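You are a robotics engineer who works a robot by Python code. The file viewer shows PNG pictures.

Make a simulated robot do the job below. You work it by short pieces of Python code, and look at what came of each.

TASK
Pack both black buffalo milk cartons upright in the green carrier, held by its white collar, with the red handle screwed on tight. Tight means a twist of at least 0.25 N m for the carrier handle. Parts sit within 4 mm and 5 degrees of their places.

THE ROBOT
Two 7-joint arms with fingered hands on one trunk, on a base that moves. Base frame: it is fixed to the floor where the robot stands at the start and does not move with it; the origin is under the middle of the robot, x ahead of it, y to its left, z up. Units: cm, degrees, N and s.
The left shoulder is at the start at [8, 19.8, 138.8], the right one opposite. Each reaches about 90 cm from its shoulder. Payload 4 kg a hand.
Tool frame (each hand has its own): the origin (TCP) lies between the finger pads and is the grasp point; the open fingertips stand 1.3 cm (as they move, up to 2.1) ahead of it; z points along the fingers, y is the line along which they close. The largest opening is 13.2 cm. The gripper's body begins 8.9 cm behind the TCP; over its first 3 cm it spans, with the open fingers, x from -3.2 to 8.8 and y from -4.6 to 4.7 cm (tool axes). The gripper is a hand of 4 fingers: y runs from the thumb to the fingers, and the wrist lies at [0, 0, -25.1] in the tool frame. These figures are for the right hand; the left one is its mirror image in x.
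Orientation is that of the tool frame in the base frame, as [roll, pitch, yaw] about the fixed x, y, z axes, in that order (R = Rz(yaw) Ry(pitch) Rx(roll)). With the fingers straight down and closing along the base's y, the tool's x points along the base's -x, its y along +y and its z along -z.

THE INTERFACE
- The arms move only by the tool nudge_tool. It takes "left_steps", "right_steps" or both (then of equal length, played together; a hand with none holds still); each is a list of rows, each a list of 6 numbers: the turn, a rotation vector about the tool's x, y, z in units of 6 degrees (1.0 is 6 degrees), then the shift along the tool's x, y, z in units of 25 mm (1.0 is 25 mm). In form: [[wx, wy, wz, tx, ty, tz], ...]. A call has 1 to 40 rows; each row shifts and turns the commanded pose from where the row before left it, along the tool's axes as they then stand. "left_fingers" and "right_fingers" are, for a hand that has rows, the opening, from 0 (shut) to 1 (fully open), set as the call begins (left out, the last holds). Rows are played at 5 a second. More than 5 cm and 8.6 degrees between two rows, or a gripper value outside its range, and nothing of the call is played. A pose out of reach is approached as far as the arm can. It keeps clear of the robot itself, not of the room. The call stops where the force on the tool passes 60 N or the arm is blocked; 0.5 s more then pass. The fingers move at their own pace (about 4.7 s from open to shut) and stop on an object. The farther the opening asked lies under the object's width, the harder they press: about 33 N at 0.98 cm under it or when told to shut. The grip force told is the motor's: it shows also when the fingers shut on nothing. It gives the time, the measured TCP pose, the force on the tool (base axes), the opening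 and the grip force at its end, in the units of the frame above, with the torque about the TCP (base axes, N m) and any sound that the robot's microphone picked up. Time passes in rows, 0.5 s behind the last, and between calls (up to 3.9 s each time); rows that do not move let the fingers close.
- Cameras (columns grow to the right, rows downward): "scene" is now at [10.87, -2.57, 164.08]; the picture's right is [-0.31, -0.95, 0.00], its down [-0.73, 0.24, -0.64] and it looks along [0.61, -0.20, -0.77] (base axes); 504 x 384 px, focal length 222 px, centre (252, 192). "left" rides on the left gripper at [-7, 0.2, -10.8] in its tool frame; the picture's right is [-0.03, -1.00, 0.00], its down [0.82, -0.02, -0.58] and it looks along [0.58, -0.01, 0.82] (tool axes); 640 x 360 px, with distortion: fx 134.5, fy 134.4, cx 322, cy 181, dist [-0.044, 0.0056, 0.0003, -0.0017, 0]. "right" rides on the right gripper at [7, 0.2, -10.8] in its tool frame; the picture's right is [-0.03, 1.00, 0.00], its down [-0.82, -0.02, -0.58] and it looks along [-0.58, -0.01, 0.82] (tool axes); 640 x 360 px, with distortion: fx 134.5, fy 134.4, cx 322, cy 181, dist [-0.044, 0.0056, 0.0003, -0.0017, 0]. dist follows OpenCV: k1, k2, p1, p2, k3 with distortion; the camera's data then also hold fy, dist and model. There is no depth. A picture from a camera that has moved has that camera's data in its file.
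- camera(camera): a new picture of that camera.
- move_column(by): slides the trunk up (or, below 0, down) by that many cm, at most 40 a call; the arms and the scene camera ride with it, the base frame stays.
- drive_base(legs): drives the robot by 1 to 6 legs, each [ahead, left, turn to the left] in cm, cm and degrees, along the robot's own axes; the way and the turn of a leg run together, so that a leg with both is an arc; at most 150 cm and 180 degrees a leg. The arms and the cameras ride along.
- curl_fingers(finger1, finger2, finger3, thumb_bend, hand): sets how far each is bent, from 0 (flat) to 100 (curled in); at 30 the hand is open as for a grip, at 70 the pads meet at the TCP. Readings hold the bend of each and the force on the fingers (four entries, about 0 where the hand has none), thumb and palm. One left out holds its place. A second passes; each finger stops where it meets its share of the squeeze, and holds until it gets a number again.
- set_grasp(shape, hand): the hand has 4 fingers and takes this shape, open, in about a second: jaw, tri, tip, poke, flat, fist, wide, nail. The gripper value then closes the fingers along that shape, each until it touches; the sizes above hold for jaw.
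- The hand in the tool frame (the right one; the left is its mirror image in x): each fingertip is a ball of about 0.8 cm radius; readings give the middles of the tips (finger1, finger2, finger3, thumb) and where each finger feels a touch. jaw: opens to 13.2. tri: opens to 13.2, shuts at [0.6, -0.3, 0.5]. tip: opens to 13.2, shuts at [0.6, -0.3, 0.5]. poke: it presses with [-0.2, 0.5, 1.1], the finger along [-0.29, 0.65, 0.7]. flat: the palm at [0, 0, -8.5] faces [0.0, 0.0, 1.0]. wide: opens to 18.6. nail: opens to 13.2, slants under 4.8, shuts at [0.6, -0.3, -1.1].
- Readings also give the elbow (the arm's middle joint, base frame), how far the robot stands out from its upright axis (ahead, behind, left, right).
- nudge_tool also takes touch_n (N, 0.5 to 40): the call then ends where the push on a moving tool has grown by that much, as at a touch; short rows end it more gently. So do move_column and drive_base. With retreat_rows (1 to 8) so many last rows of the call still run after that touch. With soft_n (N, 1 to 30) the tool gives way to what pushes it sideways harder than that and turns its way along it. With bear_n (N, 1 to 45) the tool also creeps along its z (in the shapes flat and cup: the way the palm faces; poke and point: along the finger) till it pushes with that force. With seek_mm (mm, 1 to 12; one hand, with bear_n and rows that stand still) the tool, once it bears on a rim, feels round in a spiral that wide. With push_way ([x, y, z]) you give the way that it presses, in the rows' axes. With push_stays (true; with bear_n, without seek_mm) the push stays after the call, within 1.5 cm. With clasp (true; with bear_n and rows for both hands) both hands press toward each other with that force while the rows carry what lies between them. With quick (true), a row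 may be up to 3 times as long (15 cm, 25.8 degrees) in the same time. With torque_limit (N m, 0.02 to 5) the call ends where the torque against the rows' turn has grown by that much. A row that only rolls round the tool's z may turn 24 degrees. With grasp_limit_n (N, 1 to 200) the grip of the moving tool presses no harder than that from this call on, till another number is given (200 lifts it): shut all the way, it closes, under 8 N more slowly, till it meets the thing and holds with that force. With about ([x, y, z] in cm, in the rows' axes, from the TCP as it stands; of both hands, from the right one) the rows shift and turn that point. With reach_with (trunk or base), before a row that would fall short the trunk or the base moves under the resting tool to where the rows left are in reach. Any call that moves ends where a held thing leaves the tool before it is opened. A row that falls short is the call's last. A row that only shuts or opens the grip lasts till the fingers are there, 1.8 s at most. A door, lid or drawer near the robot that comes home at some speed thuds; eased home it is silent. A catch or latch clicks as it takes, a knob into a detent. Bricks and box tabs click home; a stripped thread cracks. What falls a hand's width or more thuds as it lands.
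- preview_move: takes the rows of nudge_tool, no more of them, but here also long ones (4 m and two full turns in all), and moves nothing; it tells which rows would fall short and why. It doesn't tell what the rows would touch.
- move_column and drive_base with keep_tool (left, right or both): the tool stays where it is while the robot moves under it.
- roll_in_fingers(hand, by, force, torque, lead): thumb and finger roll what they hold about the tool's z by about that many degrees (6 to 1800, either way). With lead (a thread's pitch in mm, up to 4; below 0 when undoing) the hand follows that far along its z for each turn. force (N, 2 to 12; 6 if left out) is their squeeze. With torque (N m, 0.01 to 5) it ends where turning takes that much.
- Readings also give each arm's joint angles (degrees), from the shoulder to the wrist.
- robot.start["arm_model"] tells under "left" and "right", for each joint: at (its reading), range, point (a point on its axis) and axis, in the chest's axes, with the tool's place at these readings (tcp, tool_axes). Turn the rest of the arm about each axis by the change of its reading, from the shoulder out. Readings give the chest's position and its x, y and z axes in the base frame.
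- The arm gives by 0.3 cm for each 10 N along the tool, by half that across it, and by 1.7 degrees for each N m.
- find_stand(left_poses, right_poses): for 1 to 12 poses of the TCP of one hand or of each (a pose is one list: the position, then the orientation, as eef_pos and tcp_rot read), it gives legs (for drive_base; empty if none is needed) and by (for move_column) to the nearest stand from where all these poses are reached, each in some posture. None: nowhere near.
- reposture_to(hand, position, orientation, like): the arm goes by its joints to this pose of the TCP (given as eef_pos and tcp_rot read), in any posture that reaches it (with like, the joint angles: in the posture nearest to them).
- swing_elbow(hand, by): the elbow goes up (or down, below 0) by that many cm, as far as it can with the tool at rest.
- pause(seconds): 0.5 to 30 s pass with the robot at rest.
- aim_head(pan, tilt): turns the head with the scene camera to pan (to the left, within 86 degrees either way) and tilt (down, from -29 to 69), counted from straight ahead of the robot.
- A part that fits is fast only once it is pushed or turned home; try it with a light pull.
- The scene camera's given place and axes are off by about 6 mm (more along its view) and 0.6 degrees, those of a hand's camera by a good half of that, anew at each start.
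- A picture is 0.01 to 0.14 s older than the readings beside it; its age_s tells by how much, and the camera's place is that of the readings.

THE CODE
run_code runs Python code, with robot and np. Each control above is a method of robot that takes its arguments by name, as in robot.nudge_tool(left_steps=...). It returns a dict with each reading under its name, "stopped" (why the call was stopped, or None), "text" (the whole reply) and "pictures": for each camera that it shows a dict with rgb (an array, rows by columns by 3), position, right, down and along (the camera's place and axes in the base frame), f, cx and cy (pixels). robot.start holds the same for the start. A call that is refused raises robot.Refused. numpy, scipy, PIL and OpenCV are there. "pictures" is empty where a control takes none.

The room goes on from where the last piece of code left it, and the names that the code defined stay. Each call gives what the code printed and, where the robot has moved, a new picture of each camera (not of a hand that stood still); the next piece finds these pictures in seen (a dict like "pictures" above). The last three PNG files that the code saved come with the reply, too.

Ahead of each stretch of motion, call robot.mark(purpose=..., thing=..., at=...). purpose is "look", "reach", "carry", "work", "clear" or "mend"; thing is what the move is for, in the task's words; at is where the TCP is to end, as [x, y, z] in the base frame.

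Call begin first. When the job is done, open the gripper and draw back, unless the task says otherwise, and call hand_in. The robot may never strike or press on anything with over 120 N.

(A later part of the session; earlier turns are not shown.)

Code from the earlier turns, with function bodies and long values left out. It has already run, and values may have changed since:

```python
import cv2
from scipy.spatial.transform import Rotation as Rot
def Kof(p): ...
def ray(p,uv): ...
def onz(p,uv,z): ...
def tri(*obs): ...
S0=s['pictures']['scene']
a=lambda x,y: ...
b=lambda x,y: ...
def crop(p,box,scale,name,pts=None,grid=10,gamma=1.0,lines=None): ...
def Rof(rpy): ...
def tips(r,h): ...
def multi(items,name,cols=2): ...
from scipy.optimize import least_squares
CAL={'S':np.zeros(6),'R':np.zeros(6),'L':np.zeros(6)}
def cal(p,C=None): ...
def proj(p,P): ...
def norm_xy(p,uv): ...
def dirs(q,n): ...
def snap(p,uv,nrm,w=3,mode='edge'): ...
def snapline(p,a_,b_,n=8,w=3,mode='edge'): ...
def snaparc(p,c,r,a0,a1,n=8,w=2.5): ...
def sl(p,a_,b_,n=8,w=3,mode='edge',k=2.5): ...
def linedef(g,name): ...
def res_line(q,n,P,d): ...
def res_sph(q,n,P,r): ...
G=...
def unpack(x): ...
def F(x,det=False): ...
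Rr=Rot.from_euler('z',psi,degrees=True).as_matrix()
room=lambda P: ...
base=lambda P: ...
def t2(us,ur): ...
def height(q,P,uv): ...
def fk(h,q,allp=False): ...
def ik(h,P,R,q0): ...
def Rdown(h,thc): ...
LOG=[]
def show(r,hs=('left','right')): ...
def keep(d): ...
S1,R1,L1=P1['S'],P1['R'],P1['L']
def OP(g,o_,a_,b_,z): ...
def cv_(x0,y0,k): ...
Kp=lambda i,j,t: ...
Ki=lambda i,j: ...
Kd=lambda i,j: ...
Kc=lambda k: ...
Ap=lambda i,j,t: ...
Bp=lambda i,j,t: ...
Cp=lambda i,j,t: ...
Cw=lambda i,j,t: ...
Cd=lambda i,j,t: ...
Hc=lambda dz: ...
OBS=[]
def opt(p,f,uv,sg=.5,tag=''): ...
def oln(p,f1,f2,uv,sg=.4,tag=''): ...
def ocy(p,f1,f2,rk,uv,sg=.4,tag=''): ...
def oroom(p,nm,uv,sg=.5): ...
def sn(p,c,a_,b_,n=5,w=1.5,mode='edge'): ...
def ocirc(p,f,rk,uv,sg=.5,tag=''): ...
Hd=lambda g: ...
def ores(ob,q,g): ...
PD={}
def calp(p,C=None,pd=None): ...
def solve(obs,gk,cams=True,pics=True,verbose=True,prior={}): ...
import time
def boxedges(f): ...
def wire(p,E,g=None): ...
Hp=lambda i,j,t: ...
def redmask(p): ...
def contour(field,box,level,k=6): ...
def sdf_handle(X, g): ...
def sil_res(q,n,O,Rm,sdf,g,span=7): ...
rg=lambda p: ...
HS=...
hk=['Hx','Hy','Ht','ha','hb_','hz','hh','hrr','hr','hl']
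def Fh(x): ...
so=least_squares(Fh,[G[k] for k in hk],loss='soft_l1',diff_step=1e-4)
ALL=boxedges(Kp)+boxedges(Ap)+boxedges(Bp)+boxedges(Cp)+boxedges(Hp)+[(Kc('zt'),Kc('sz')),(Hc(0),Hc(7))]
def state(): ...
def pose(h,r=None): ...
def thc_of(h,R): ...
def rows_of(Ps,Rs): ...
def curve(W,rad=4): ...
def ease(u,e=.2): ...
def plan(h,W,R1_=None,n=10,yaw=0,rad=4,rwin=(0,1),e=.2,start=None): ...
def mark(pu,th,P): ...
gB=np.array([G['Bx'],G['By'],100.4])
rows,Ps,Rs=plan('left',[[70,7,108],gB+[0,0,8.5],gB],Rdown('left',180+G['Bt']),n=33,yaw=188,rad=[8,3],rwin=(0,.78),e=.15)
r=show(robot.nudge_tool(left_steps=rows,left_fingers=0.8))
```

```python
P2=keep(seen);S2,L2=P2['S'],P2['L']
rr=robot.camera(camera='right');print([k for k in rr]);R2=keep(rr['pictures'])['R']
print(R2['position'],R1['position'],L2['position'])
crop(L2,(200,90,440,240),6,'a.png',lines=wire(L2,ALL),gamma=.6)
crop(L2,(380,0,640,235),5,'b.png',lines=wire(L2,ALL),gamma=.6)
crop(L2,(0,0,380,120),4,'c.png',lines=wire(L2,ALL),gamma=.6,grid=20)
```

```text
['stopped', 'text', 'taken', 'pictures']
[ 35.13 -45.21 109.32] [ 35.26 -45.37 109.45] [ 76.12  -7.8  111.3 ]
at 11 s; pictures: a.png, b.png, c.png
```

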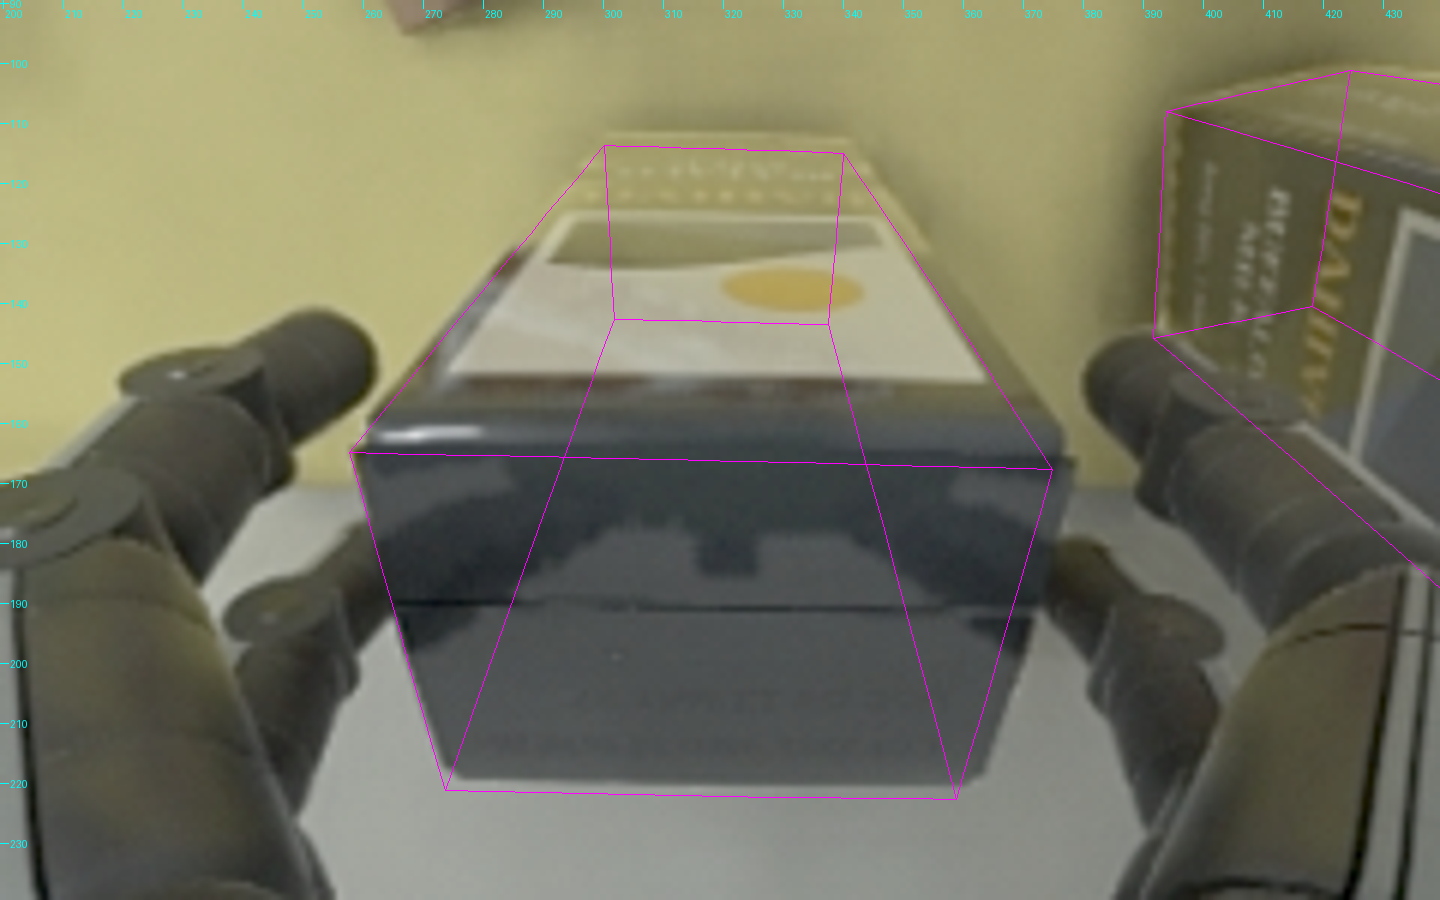

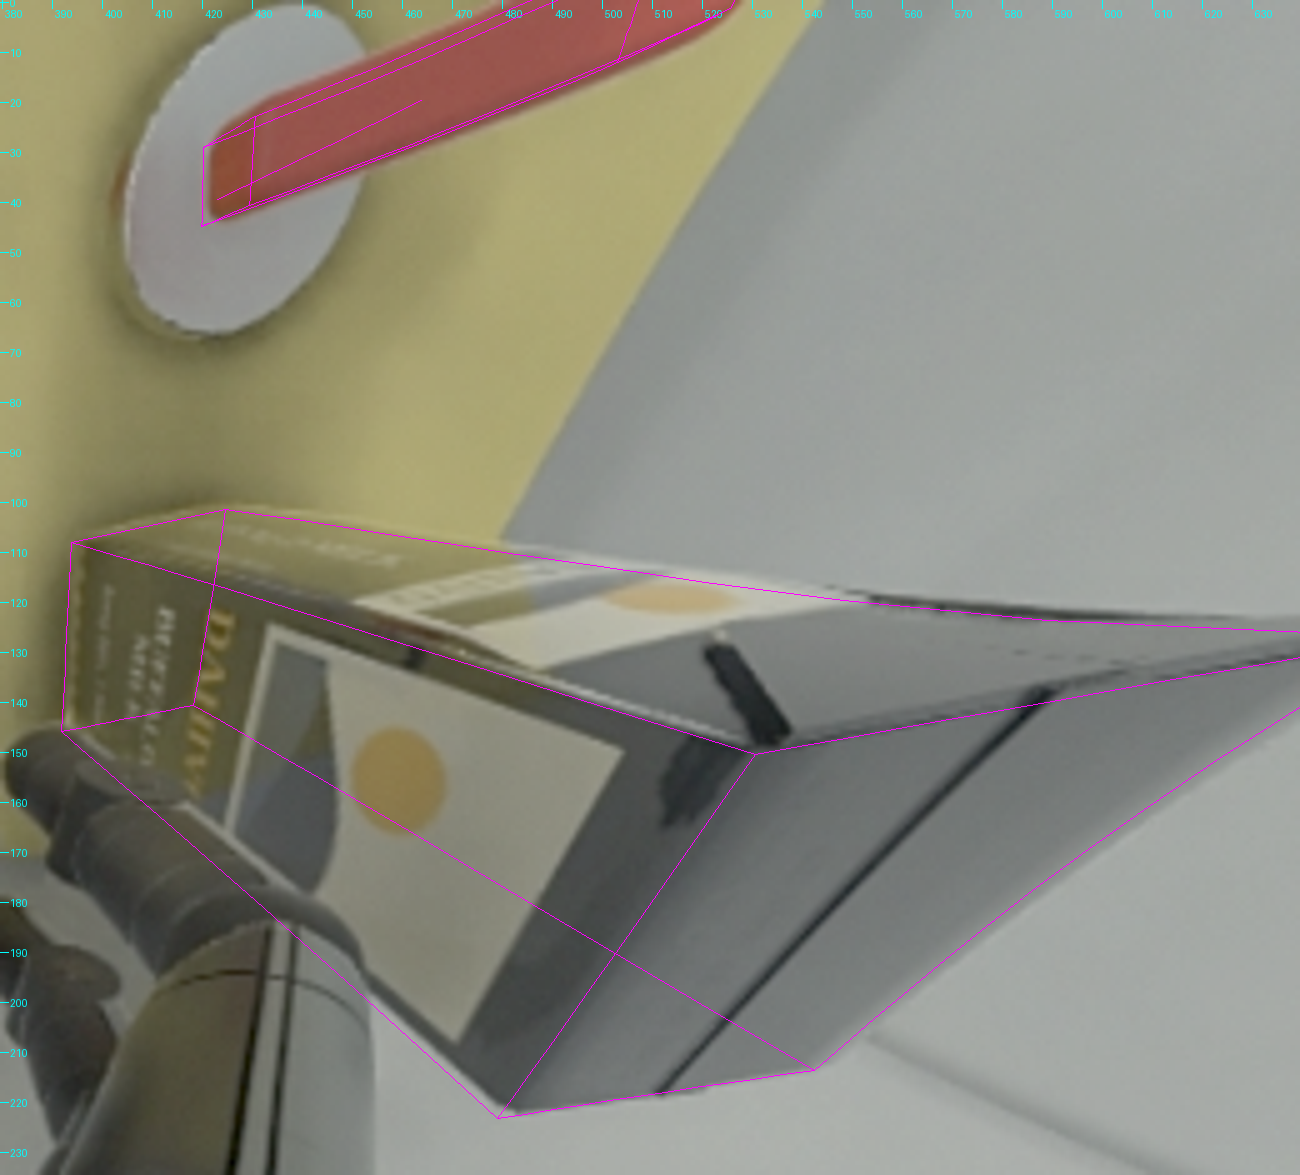

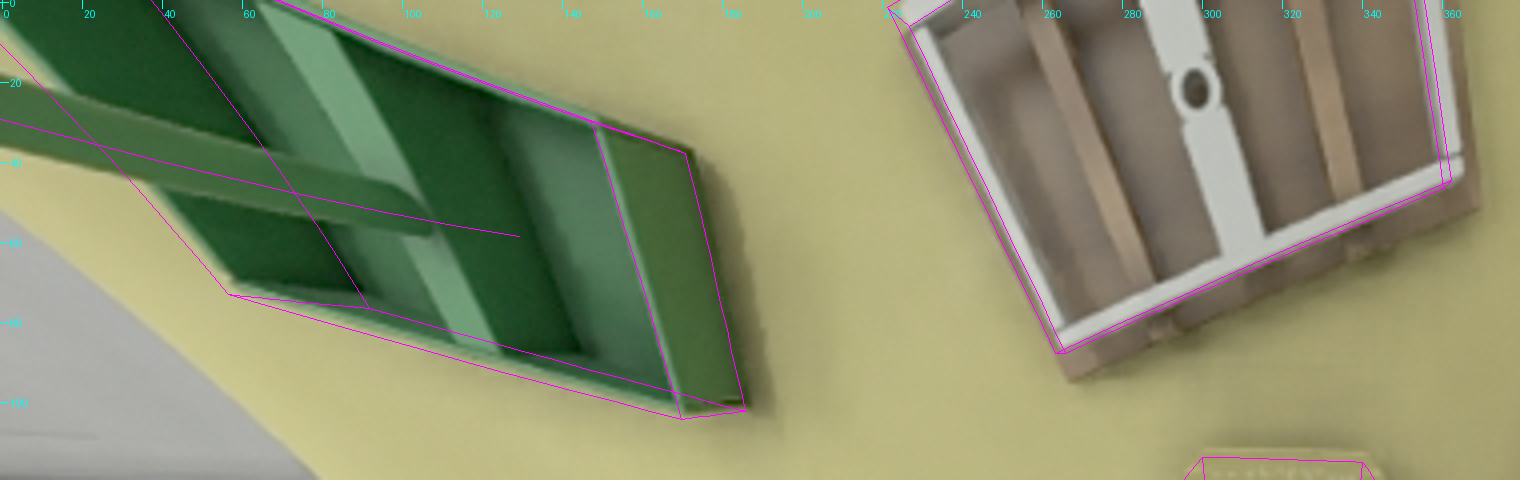

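```python
import inspect
PSIG=np.array([.15,.15,.15,.1,.1,.1])
def solve(obs,gk,cams=True,pics=True,verbose=True,prior={}):
    ps=list({id(o_[0]):o_[0] for o_ in obs}.values());nc=18 if cams else 0;npd=6*len(ps) if pics else 0
    def un(x):
        C={'S':x[:6],'R':x[6:12],'L':x[12:18]} if cams else CAL
        pd={id(p):x[nc+6*i:nc+6*i+6] for i,p in enumerate(ps)} if pics else PD
        g=dict(G);g.update(zip(gk,x[nc+npd:]));return C,pd,g
    g0=np.array([G[k] for k in gk],float);sg0=np.array([prior.get(k,20) for k in gk])
    def F(x,det=False):
        C,pd,g=un(x);Q={id(p):calp(p,C,pd) for p in ps};Q0={}
        r=[]
        for ob in obs:
            if ob[1]=='sph':
                if id(ob[0]) not in Q0: Q0[id(ob[0])]=cal(ob[0],C)
                r.append(ores(ob,Q0[id(ob[0])],g))
            elif ob[1]=='fn': r.append(ob[2](Q[id(ob[0])],ob[3],g)/ob[4])
            else: r.append(ores(ob,Q[id(ob[0])],g))
        if det: return r
        if cams: r+=[C['S']/[.6,.6,.6,.6,.6,1],C['R']/.35,C['L']/.35]
        if pics: r+=[v/PSIG for v in pd.values()]
        r.append((x[nc+npd:]-g0)/sg0)
        return np.concatenate(r)
    x0=np.r_[np.r_[CAL['S'],CAL['R'],CAL['L']][:nc],np.concatenate([PD.get(id(p),np.zeros(6)) for p in ps])[:npd],g0]
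    so=least_squares(F,x0,loss='soft_l1',max_nfev=30,x_scale='jac')
    C,pd,g=un(so.x);CAL.update(C);PD.update(pd);G.update(g)
    sd=np.sqrt(np.diag(np.linalg.pinv(so.jac.T@so.jac)))
    if cams: print(C)
    if pics: print('pic offsets',[(p['cam'],pd[id(p)]) for p in ps[-5:]])
    print(' '.join(f"{k}={g[k]:.2f}({e:.2f})" for k,e in zip(gk,sd[nc+npd:])))
    for i,(ob,r) in enumerate(zip(obs,F(so.x,True))):
        if verbose and np.abs(r).max()>(2 if verbose is True else verbose): print(i,ob[0]['cam'],ob[1],ob[5],r*ob[4])
ca_=cv_(200,90,6);cb_=cv_(380,0,5);cc_=cv_(0,0,4)
oln(L2,Bp(1,-1,1),Bp(1,1,1),sn(L2,ca_,(480,779),(950,786),6),tag='Btop')
oln(L2,Bp(1,-1,1),Bp(-1,-1,1),sn(L2,ca_,(410,650),(440,755),3),tag='Btop')
oln(L2,Bp(1,1,1),Bp(-1,1,1),sn(L2,ca_,(1025,660),(990,760),3),tag='Btop')
oln(L2,Bp(-1,-1,0),Bp(-1,-1,1),sn(L2,ca_,(380,403),(500,260),5),tag='Bv')
oln(L2,Bp(-1,1,0),Bp(-1,1,1),sn(L2,ca_,(1050,410),(950,275),5),tag='Bv')
oln(L2,Bp(-1,-1,0),Bp(-1,1,0),sn(L2,ca_,(620,130),(835,135),5),tag='Bbot')
oln(L2,Ap(1,-1,1),Ap(1,1,1),sn(L2,cb_,(530,1110),(800,1073),6),tag='Atop')
oln(L2,Ap(-1,1,1),Ap(1,1,1),np.vstack([sn(L2,cb_,(835,1053),(1000,912),4),sn(L2,cb_,(1080,853),(1280,722),4)]),tag='Atop')
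oln(L2,Ap(1,-1,0),Ap(1,-1,1),sn(L2,cb_,(380,985),(490,1095),4),tag='Av')
oln(L2,Ap(-1,1,0),Ap(-1,1,1),np.vstack([sn(L2,cb_,(880,594),(1200,617),4),sn(L2,cb_,(260,508),(480,540),3)]),tag='Av')
oln(L2,Ap(-1,-1,0),Ap(1,-1,0),sn(L2,cb_,(66,560),(58,710),4),tag='Abot')
for f,uv in[(Kp(-1,1,0),(696,149)),(Kp(1,1,0),(748,405)),(Ki(1,-1),(238,282)),(Kd(1,1),(502,352)),(Kd(1,-1),(456,340)),(Kd(-1,1),(333,30)),(Kd(-1,-1),(266,6))]: opt(L2,f,cc_(*uv),tag='K')
oln(L2,Ki(-1,-1),Ki(1,-1),np.vstack([sn(L2,cc_,(10,18),(70,88),3),sn(L2,cc_,(165,195),(228,272),3)]),tag='Kin')
oln(L2,Ki(-1,-1),Ki(-1,1),sn(L2,cc_,(350,36),(580,120),6),tag='Kin')
oln(L2,Kd(-1,1),Kd(1,1),np.vstack([sn(L2,cc_,(342,45),(410,170),4),sn(L2,cc_,(458,260),(495,338),3)]),tag='Kd')
oln(L2,Kd(-1,-1),Kd(1,-1),np.vstack([sn(L2,cc_,(278,25),(355,160),4),sn(L2,cc_,(412,255),(448,325),3)]),tag='Kd')
for uv in[sn(L2,cc_,(90,104),(380,183),6),sn(L2,cc_,(10,149),(120,176),3),sn(L2,cc_,(170,188),(380,229),5)]: ocy(L2,Kc('zt'),Kc('pz'),'pr',uv,tag='post')
for f,uv in[(Cp(0,0,1),(1196,88)),(Cp(1,1,1),(1466,175)),(Cp(1,-1,1),(1061,350)),(Cd(1,-1,1),(1223,254)),(Cd(1,1,1),(1265,237)),(Cw(1,-1,1),(1067,324))]: opt(L2,f,cc_(*uv),tag='C')
ocirc(L2,Hd,'dr',[cb_(*x) for x in[(290,5),(220,35),(160,110),(128,200),(130,270),(165,320),(215,334),(280,308),(340,240),(355,40)]],tag='disc')
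oroom(L2,'left',sn(L2,cb_,(810,15),(515,510),8,2));oroom(L2,'right',sn(L2,cc_,(10,215),(310,470),8,3))
def hfn(q,n,g):
    return sil_res(q,n,OP(g,'H',0,0,g['hz']),Rr@Rot.from_euler('z',g['Ht'],degrees=True).as_matrix(),sdf_handle,g)
for p,n in HS: OBS.append((p,'fn',hfn,n[::4],.6,'handle'))
G['hrr']=.15
t0=time.time();solve(OBS,[k for k in G if k!='hrr']);print(time.time()-t0)
```

```text
{'S': array([-0.91,  0.07, -0.12,  0.01,  0.53, -0.69]), 'R': array([-0.32,  0.39, -0.21,  0.43,  0.04, -0.22]), 'L': array([ 0.35,  0.11, -0.08,  0.14,  0.26,  0.37])}
pic offsets [('L', array([ 0.04, -0.04,  0.  ,  0.01, -0.01, -0.  ])), ('L', array([ 0.01, -0.03, -0.12, -0.1 , -0.02,  0.04])), ('R', array([-0.05, -0.01, -0.03,  0.  , -0.05, -0.01])), ('S', array([-0.02, -0.  , -0.02,  0.  , -0.01, -0.02])), ('L', array([-0.04, -0.01,  0.  , -0.13,  0.1 , -0.03]))]
psi=-17.19(0.13) zt=83.45(0.12) front=50.24(0.07) back=91.92(0.21) left=45.26(0.23) right=-34.25(0.19) t_x=26.17(0.22) t_x2=85.35(0.32) t_y=-1.95(0.22) t_y2=-61.09(0.27) bb_bot=91.15(0.31) lb_bot=55.93(0.24) hb=9.91(0.77) tb=1.48(0.42) rt=0.80(0.04) Kx=70.77(0.09) Ky=-15.48(0.08) Kt=-16.17(0.21) ka=4.41(0.03) kb=7.44(0.03) kh=3.21(0.07) kw=0.36(0.03) kd=0.73(0.02) kdh=3.18(0.07) pr=0.68(0.02) pz=100.78(0.12) sr=0.31(0.05) sz=103.27(0.11) Ax=81.36(0.13) Ay=32.28(0.18) At=12.92(0.51) Bx=82.19(0.11) By=14.95(0.13) Bt=-1.10(0.55) ca=3.83(0.03) cb=2.76(0.03) ch=20.30(0.08) Cx=68.42(0.08) Cy=12.27(0.11) Ct=18.93(0.20) Ca=4.66(0.03) Cb=7.57(0.05) Cz=86.80(0.12) Cth=1.06(0.07) Cwa=4.08(0.03) Cwb=7.06(0.06) Cd=0.79(0.03) Hx=68.86(0.11) Hy=30.77(0.18) Ht=18.45(0.96) hr=0.62(0.03) dr=3.45(0.04) dz=0.80(0.11) ha=0.75(0.06) hb_=4.32(0.10) hz=91.67(0.15) hh=1.72(0.13) hl=6.64(0.16)
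1 S room back [-1.03  0.44  0.43  0.03 -0.08  0.01  0.1  -0.01]
81 L cy post [-0.27 -0.41 -0.57 -0.82  0.09]
84 R cy studr [ 0.33  0.29 -0.91 -0.83]
85 R cy studr [ 0.27  0.1   0.41 -0.9 ]
109 R ln B [ 0.17  0.15  0.05 -0.35 -1.02 -0.65  0.24  0.29]
113 L pt C [-1.56  0.41]
134 L ln Btop [-1.   -0.69 -0.31]
135 L ln Btop [1.12 0.62 0.41]
138 L ln Bbot [-0.68 -0.81 -0.87 -0.96 -0.58]
141 L ln Av [-2.29 -0.33 -0.21 -0.16]
143 L ln Abot [2.33 0.43 0.23 0.15]
148 L pt K [1.01 0.88]
150 L pt K [-2.88 -2.05]
13.748692512512207
at 11 s; pictures: none, as the robot has not moved
```

```python
Z=[0.]*6
r=show(robot.nudge_tool(left_steps=[Z],left_fingers=0.45,grasp_limit_n=25),['left']);print(r['text'])
```

```text
t 12.2 stopped None {}
  left room [ 82.02  15.   100.59] rot [179.9, -0.3, -19.1] F [-0.7, -1.4, 0.2] M [-0.07, 0.0, 0.0] w 7.19 gf 24.6 ff [22.9, 22.7, 22.7, 0.0, 21.6, 0.0] q [8.8, 15.6, 41.3, 57.9, 116.6, 152.0, 25.8]
time_s: 12.2
left_eef_pos: [82.77, -10.06, 100.59]
left_tcp_rot: [179.9, -0.3, -19.1]
left_ft_force: [-0.7, -1.4, 0.2]
left_mean force: [-0.34, -0.51, -0.32]
left_moment: [-0.07, 0.0, 0.0]
left_grip_width: 7.19
left_gripper_force: 24.6
left_shape: jaw
left_bend: [47.0, 47.0, 49.0, 49.0]
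left_finger forces: [22.9, 22.7, 22.7, 0.0, 21.6, 0.0]
left_fingertips: [[-1.78, 4.61, 0.53], [1.81, 4.54, 0.47], [1.83, -4.37, 0.51], [-1.79, -4.3, 0.5]]
left_touch: [[-1.82, 4.16, 0.49], [1.78, 4.13, 0.54], [1.84, -3.92, 0.47], [-1.72, -3.81, 0.49]]
left_joint angles: [8.8, 15.6, 41.3, 57.9, 116.6, 152.0, 25.8]
left_elbow: [54.45, -1.0, 116.39]
right_eef_pos: [41.33, -48.48, 98.68]
right_tcp_rot: [-179.9, -0.1, 153.0]
right_ft_force: [-1.0, -0.1, 0.3]
right_mean force: [0.09, -0.03, 0.05]
right_moment: [0.0, 0.02, 0.01]
right_grip_width: 13.21
right_gripper_force: 0.0
right_shape: jaw
right_bend: [30.0, 30.0, 30.0, 30.0]
right_finger forces: [0.0, 0.0, 0.0, 0.0, 0.0, 0.0]
right_fingertips: [[1.87, 7.47, 0.52], [-1.87, 7.44, 0.48], [-1.83, -7.41, 0.45], [1.77, -7.37, 0.49]]
right_joint angles: [11.6, -37.3, 68.8, 86.0, 107.7, 161.9, 6.1]
right_elbow: [18.77, -30.56, 112.57]
left joints allow a turn about the tool's z of: [220.0, -150.0]
trunk travel left (down, up): [-79.7, 4.3]
robot x, y, heading: [19.18, -8.34, -26.8]
stands out: [63.0, 27.5, 34.7, 34.2]
chest position: [19.39, -8.3, 138.77]
chest axes: [[0.891, -0.454, -0.0022], [0.454, 0.891, 0.0002], [0.0018, -0.0012, 1.0]]
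head pan, tilt: [-18.2, 49.9]
at 12 s; pictures: scene, left
```

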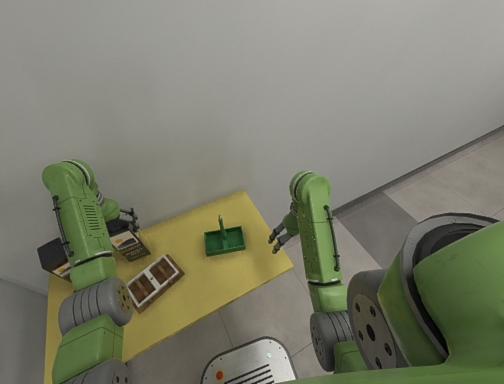

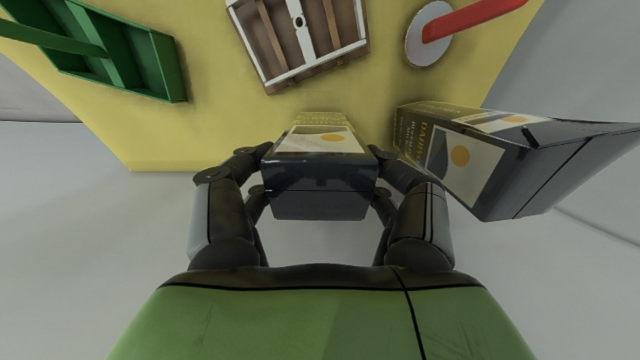

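```python
L2c=keep(seen)['L']
KP=lambda a_,b_,z:room(OP(G,'K',a_,b_,z))
P0,R0_=pose('left');thK=270+G['Kt']
W=[P0+[0,0,6],KP(7.5,6,106.4),KP(7.3,-5.3,106),KP(0,-4.7,105.3)]
rows,Ps,Rs=plan('left',W,Rdown('left',thK),n=26,yaw=thK-thc_of('left',R0_)%360,rad=[3,5,3.5],rwin=(.14,.58),e=.22)
pv=robot.preview_move(left_steps=rows)['text'];print(pv)
if 'every row' in pv:
    mark('carry','first milk carton',W[-1])
    r=show(robot.nudge_tool(left_steps=rows));print(r['left_fingertips'],r['chest position'],W[-1])
    P3=keep(robot.camera(camera='right')['pictures']);R3=P3['R'];crop(R3,(340,140,640,360),5,'a.png',gamma=.6,lines=wire(R3,boxedges(Kp)))
```

```text
plan left len 49.0 maxstep 2.42 cm 7.5 deg
every row is in reach
left fingertips at the last pose, as now bent (base frame): [[63.4, -43.7, 104.8], [65.4, -40.7, 104.8], [57.9, -35.8, 104.8], [55.9, -38.8, 104.8]]
t 18.5 stopped None {}
  left room [ 69.64 -19.95 105.27] rot [-180.0, 0.0, 56.6] F [0.3, -0.5, -9.8] M [0.0, -0.01, -0.02] w 7.2 gf 25.0 ff [22.3, 22.3, 23.0, 0.1, 21.6, 0.1] q [-34.1, 21.9, 43.1, 53.4, 104.8, 164.9, 132.6]
  right room [ 53.89 -34.28  98.74] rot [180.0, -0.1, 153.0] F [1.0, 0.0, 0.1] M [-0.02, -0.01, 0.01] w 13.21 gf 0.0 ff [0.0, 0.0, 0.0, 0.1, 0.0, 0.0] q [11.6, -37.4, 68.9, 86.1, 107.7, 161.9, 6.1]
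[[-1.78, 4.61, 0.53], [1.81, 4.54, 0.47], [1.83, -4.37, 0.51], [-1.79, -4.3, 0.5]] [19.49, -8.33, 138.83] [ 69.46 -19.99 105.3 ]
at 18 s; pictures: scene, left, a.png
```

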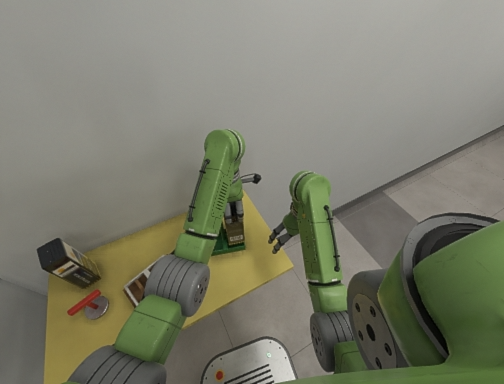

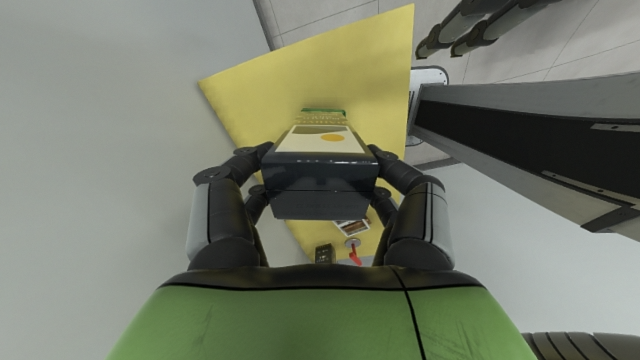

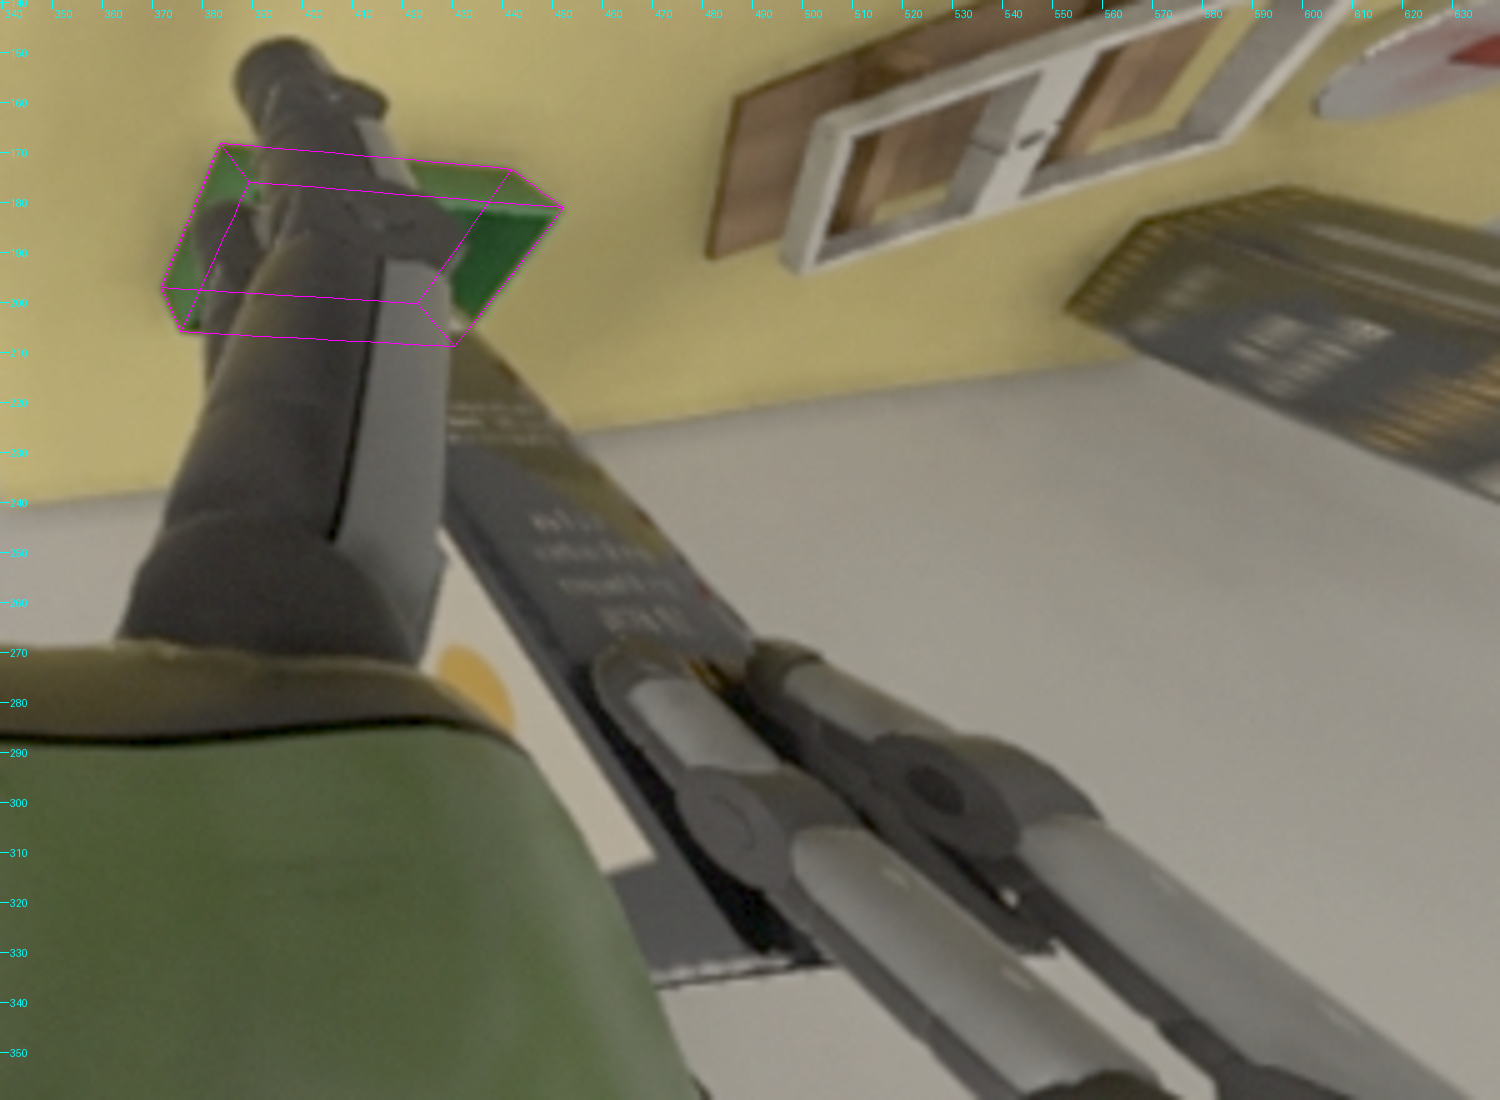

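```python
P3=keep(seen);S3,L3=P3['S'],P3['L']
def camM(p): q=calp(p);return q['position'],np.stack([q['right'],q['down'],q['along']],1)
def rideL(pa,pb):
    oa,Ma=camM(pa);ob,Mb=camM(pb);return lambda X:ob+Mb@Ma.T@(X-oa)
tf=rideL(L2,L3)
Bh=lambda i,j,t:(lambda g:tf(Bp(i,j,t)(g)))
def inK(X):
    d=room(X)-[G['Kx'],G['Ky'],0];return d@Rot.from_euler('z',G['Kt'],degrees=True).as_matrix()
print('bottom',inK(Bh(0,0,0)(G)),'top',inK(Bh(0,0,1)(G)),[inK(Bh(i,j,0)(G)) for i in(-1,1) for j in(-1,1)])
E=boxedges(Bh)+boxedges(Kp)
multi([(L3,(285,95,360,135),10,dict(gamma=.7,grid=5)),(L3,(285,95,360,135),10,dict(gamma=.7,grid=5,lines=wire(L3,E))),(L2,(285,95,360,135),10,dict(gamma=.7,grid=5)),(L2c,(285,95,360,135),10,dict(gamma=.7,grid=5))],'a.png')
multi([(S3,(205,200,260,260),13,dict(gamma=.6,grid=5)),(S3,(205,200,260,260),13,dict(gamma=.6,grid=5,lines=wire(S3,E)))],'b.png')
multi([(L3,(240,100,400,230),4.5,dict(gamma=.6,lines=wire(L3,E))),(R3,(360,160,570,345),3.3,dict(gamma=.6,lines=wire(R3,E)))],'c.png')
```

```text
bottom [ 0.19 -4.59 88.3 ] top [  0.21  -4.46 108.59] [array([ 4.05, -7.31, 88.31]), array([-3.61, -7.39, 88.31]), array([ 4.  , -1.78, 88.28]), array([-3.67, -1.86, 88.28])]
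at 18 s; pictures: a.png, b.png, c.png
```

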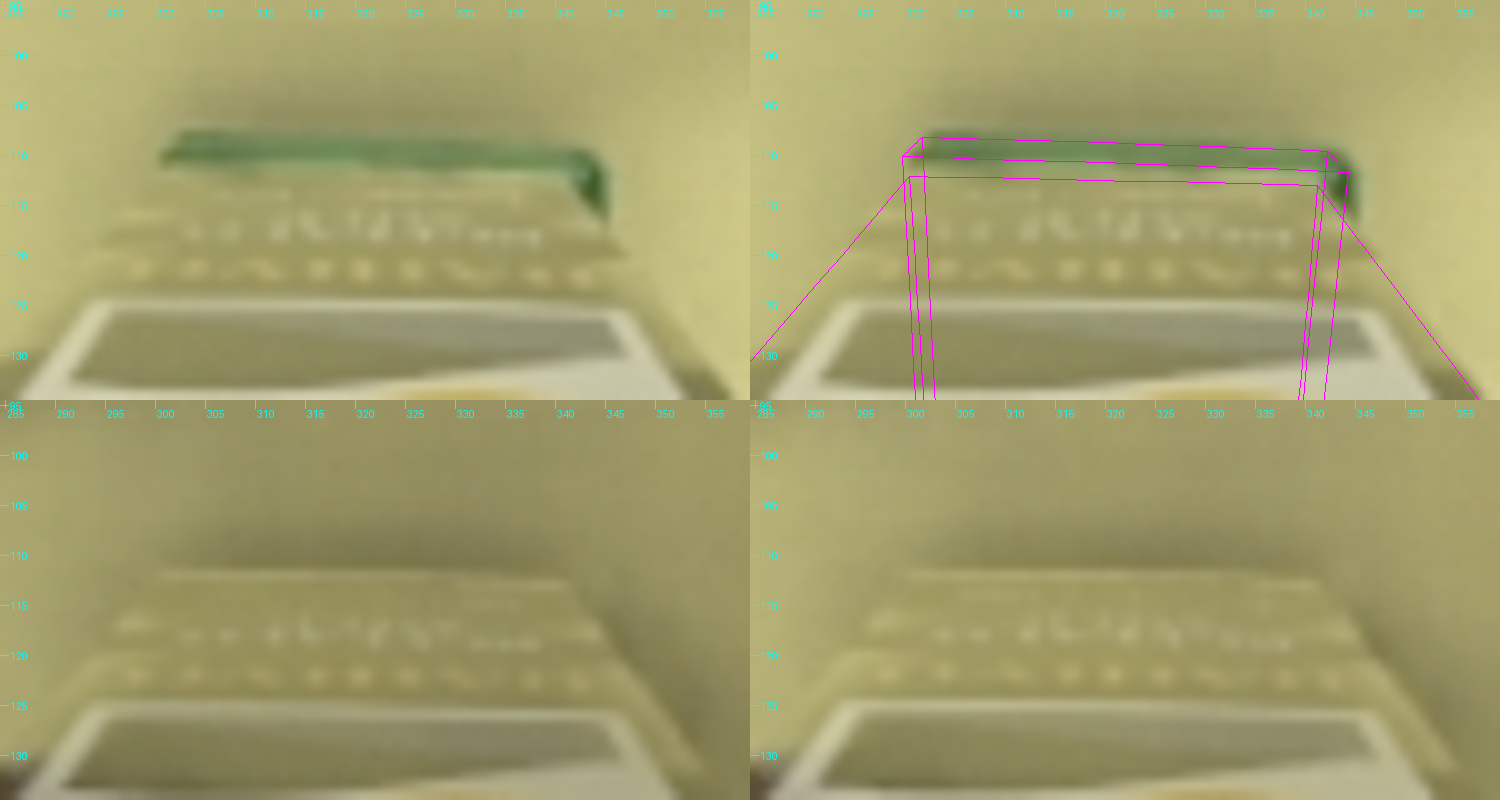

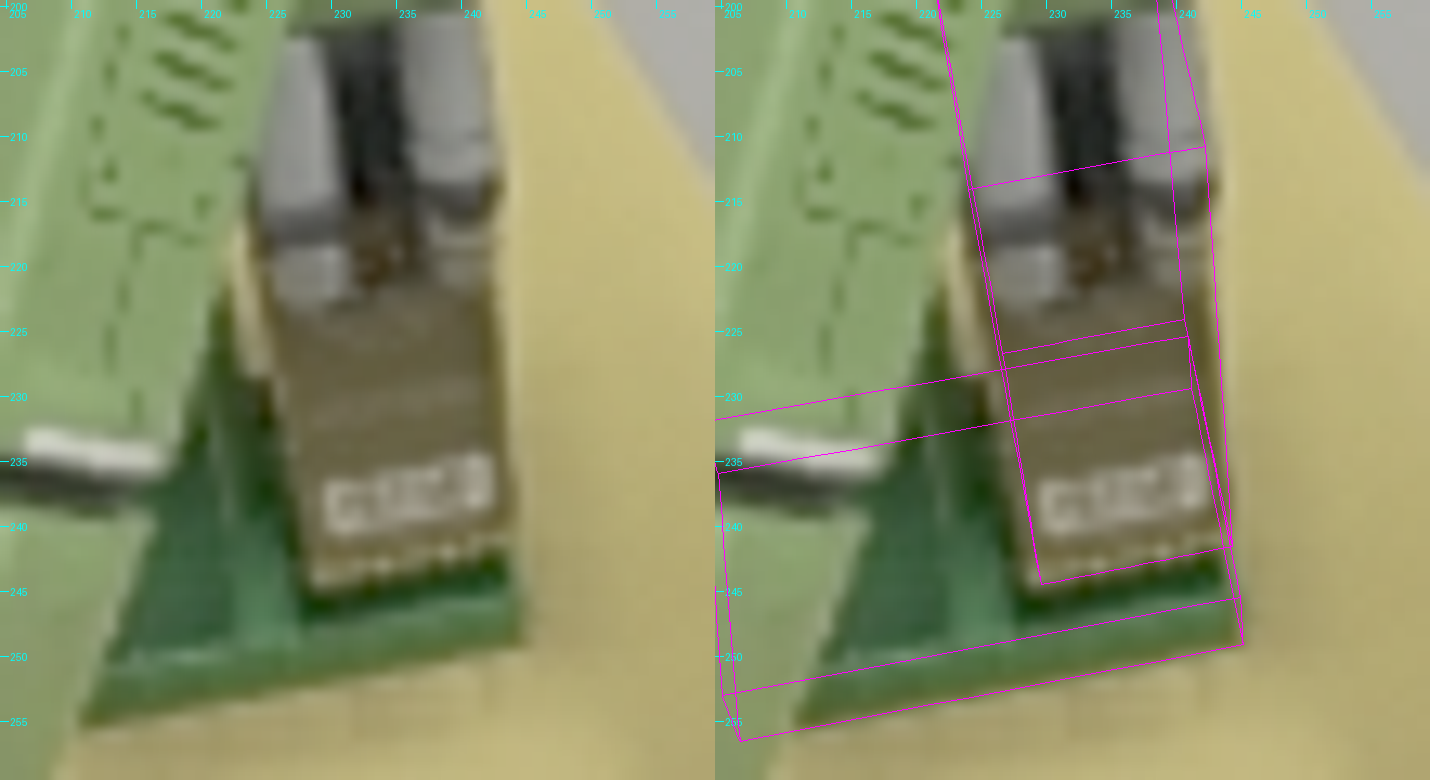

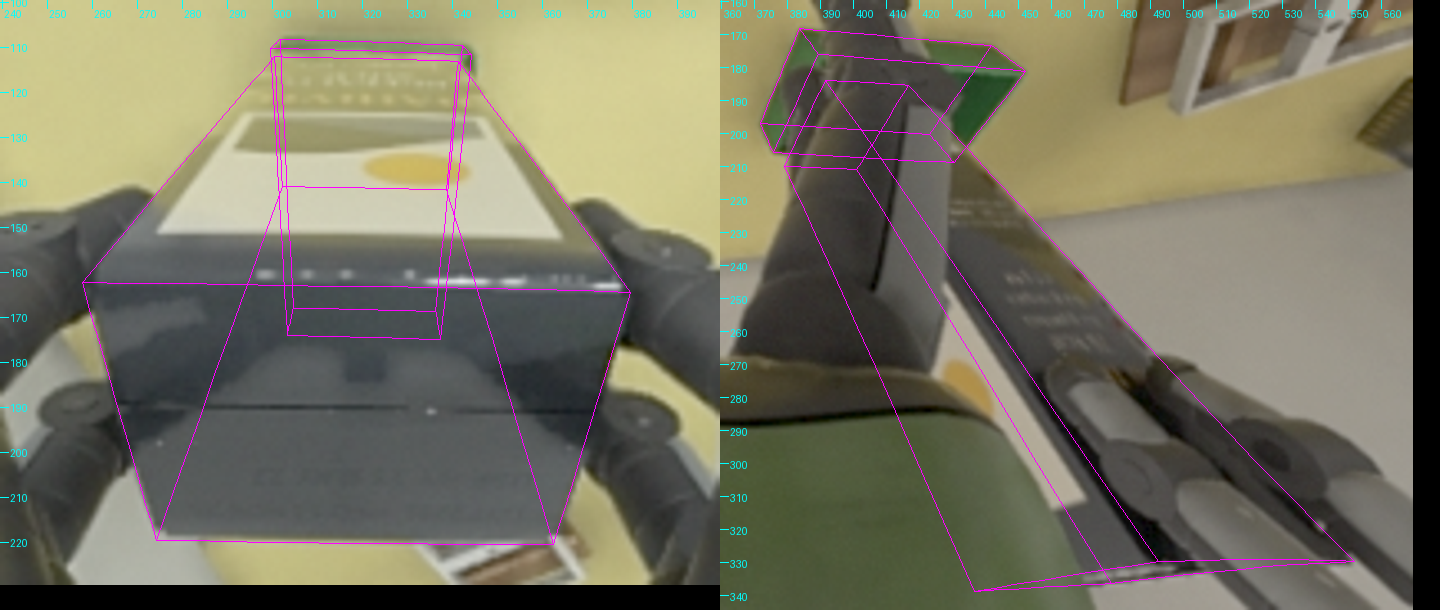

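```python
Rz=lambda a_:Rot.from_euler('z',a_,degrees=True).as_matrix()
def dK(a_,b_,z): return Rz(G['Kt'])@np.array([a_,b_,z],float)
def steps(h,ds,yaws=None):
    P,R=pose(h);Ps=[P];Rs=[R]
    for i,d in enumerate(ds):
        Ps.append(Ps[-1]+d);Rs.append(Rz(yaws[i] if yaws is not None and i<len(yaws) else 0)@Rs[-1])
    return rows_of(Ps,Rs)
dn=lambda z:np.array([0,0,-z])
ds=[dK(-.12,.25,-.2),dK(-.12,.25,-.35),dK(-.06,.13,-.4)]+[dn(.35)]*3+[dn(.45)]*4+[dn(.3),dn(.2)]+[dn(.15)]*8
mark('carry','first milk carton',KP(0,-3.95,100.8))
r=show(robot.nudge_tool(left_steps=steps('left',ds,[-.2]*3),touch_n=6),['left']);print(inK(r['left_eef_pos']))
```

```text
t 22.0 stopped stopped in row 15 (left hand): the force on the tool changed by as much as was asked; the commanded pose now lies on the row's line, as far along as the tool got {}
  left room [ 69.43 -19.25 100.99] rot [-179.7, -0.1, 56.2] F [-0.2, -0.1, -7.6] M [-0.03, -0.05, -0.02] w 7.2 gf 24.6 ff [22.0, 22.1, 23.0, 0.0, 21.5, 0.1] q [-33.6, 19.7, 38.7, 55.7, 116.8, 151.5, 143.7]
[ -0.24  -4.   100.99]
at 22 s; pictures: scene, left
```

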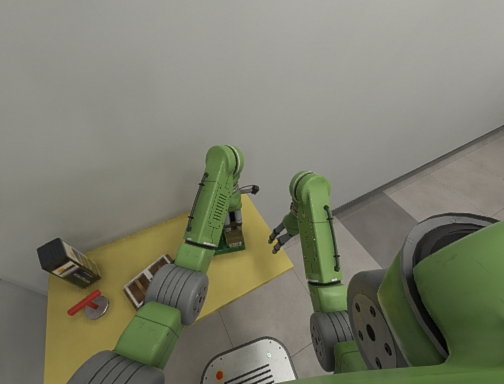

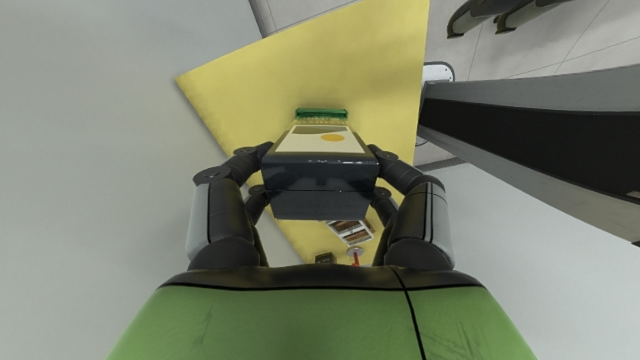

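```python
P4=keep(seen);S4,L4=P4['S'],P4['L']
tf=rideL(L2,L4)
print('bottom',inK(Bh(0,0,0)(G)),'top',inK(Bh(0,0,1)(G)),[inK(Bh(i,j,0)(G)) for i in(-1,1) for j in(-1,1)])
E=boxedges(Bh)+boxedges(Kp)
multi([(L4,(285,95,360,135),10,dict(gamma=.7,grid=5)),(L4,(285,95,360,135),10,dict(gamma=.7,grid=5,lines=wire(L4,E)))],'a.png')
multi([(S4,(205,200,260,260),13,dict(gamma=.6,grid=5)),(S4,(205,200,260,260),13,dict(gamma=.6,grid=5,lines=wire(S4,E)))],'b.png')
```

```text
bottom [-0.07 -4.05 83.86] top [ -0.01  -3.99 104.15] [array([ 3.76, -6.81, 83.85]), array([-3.9 , -6.82, 83.88]), array([ 3.75, -1.29, 83.84]), array([-3.91, -1.29, 83.86])]
at 22 s; pictures: a.png, b.png
```

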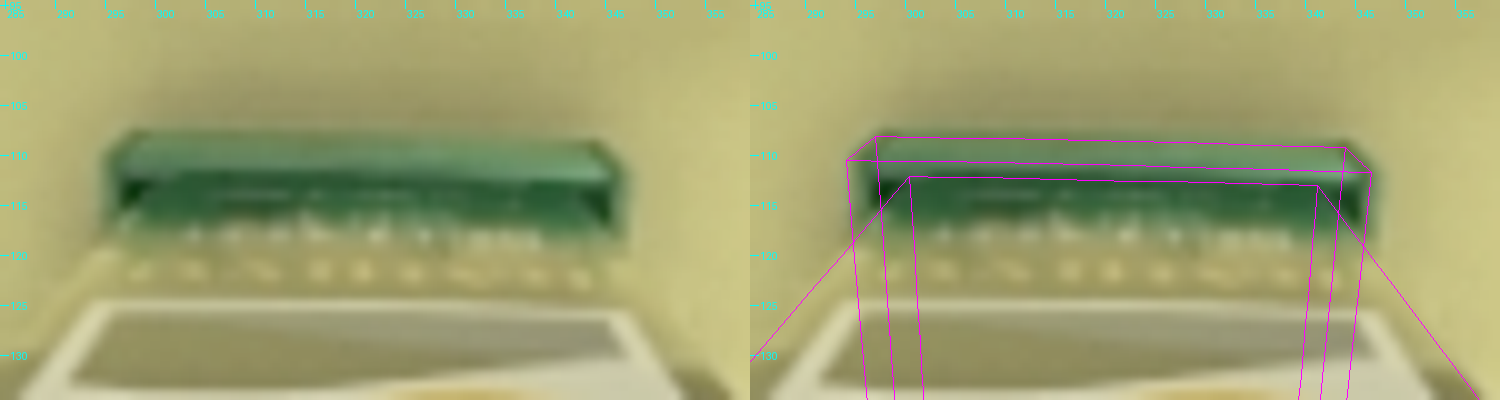

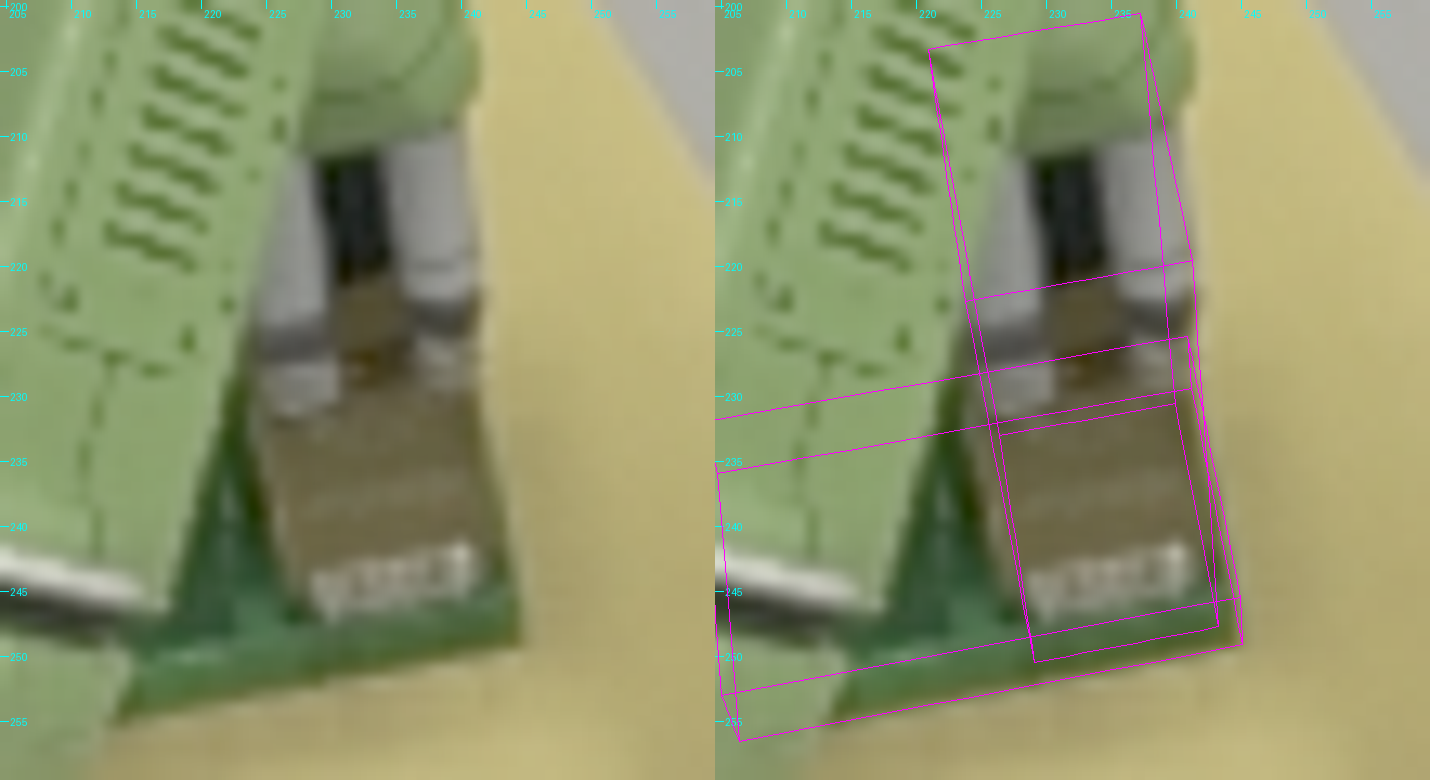

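```python
P0,R0_=pose('left')
mark('clear','first milk carton',P0)
r=show(robot.nudge_tool(left_steps=[Z],left_fingers=0.8),['left'])
P0,R0_=pose('left')
gA=np.array([G['Ax'],G['Ay'],100.5]);thA=270+G['At']
rows,Ps,Rs=plan('left',[P0+[0,0,7.5],gA+[0,0,8],gA],Rdown('left',thA),n=27,yaw=thA-thc_of('left',R0_)%360,rad=[3,3],rwin=(.25,.72),e=.3)
pv=robot.preview_move(left_steps=rows)['text'];print(pv);print(Ps[:9],Ps[-9:])
if 'every row' in pv and r['left_grip_width']>10:
    mark('reach','second milk carton',gA)
    r=show(robot.nudge_tool(left_steps=rows));print(gA)
```

```text
t 23.5 stopped None {}
  left room [ 69.39 -19.17 100.96] rot [-179.8, -0.1, 56.2] F [0.1, -0.4, -0.3] M [-0.01, -0.01, 0.01] w 10.61 gf 0.0 ff [0.1, 0.0, 0.0, 0.1, 0.1, 0.1] q [-33.6, 19.7, 38.4, 55.9, 117.0, 151.3, 143.8]
plan left len 66.1 maxstep 3.50 cm 2.6 deg
every row is in reach
left fingertips at the last pose, as now bent (base frame): [[93.4, 4.2, 100.0], [93.7, 7.8, 99.8], [81.5, 8.7, 99.8], [81.3, 5.1, 100.0]]
[[ 69.39 -19.17 100.96]
 [ 69.39 -19.17 101.18]
 [ 69.39 -19.17 101.82]
 [ 69.39 -19.17 102.9 ]
 [ 69.39 -19.17 104.41]
 [ 69.4  -19.09 106.35]
 [ 69.71 -17.77 108.17]
 [ 70.34 -15.08 108.46]
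 [ 71.07 -11.93 108.47]] [[ 79.79  25.52 108.49]
 [ 80.52  28.67 108.5 ]
 [ 81.13  31.3  107.97]
 [ 81.36  32.26 105.89]
 [ 81.36  32.28 103.95]
 [ 81.36  32.28 102.44]
 [ 81.36  32.28 101.36]
 [ 81.36  32.28 100.72]
 [ 81.36  32.28 100.5 ]]
t 29.8 stopped None {}
  left room [ 81.56  32.27 100.44] rot [180.0, 0.5, 85.3] F [-0.1, 0.4, -0.1] M [-0.02, 0.0, -0.01] w 10.62 gf 0.1 ff [0.0, 0.0, 0.1, 0.0, 0.0, 0.1] q [28.1, 19.9, 41.9, 49.3, 123.5, 144.1, 117.2]
  right room [ 53.85 -33.97  98.7 ] rot [-179.9, -0.1, 153.0] F [0.0, 0.1, -0.2] M [0.01, 0.01, 0.01] w 13.21 gf 0.1 ff [0.0, 0.0, 0.0, 0.0, 0.1, 0.0] q [11.6, -37.2, 68.8, 86.0, 107.7, 161.9, 6.1]
[ 81.36  32.28 100.5 ]
at 30 s; pictures: scene, left
```

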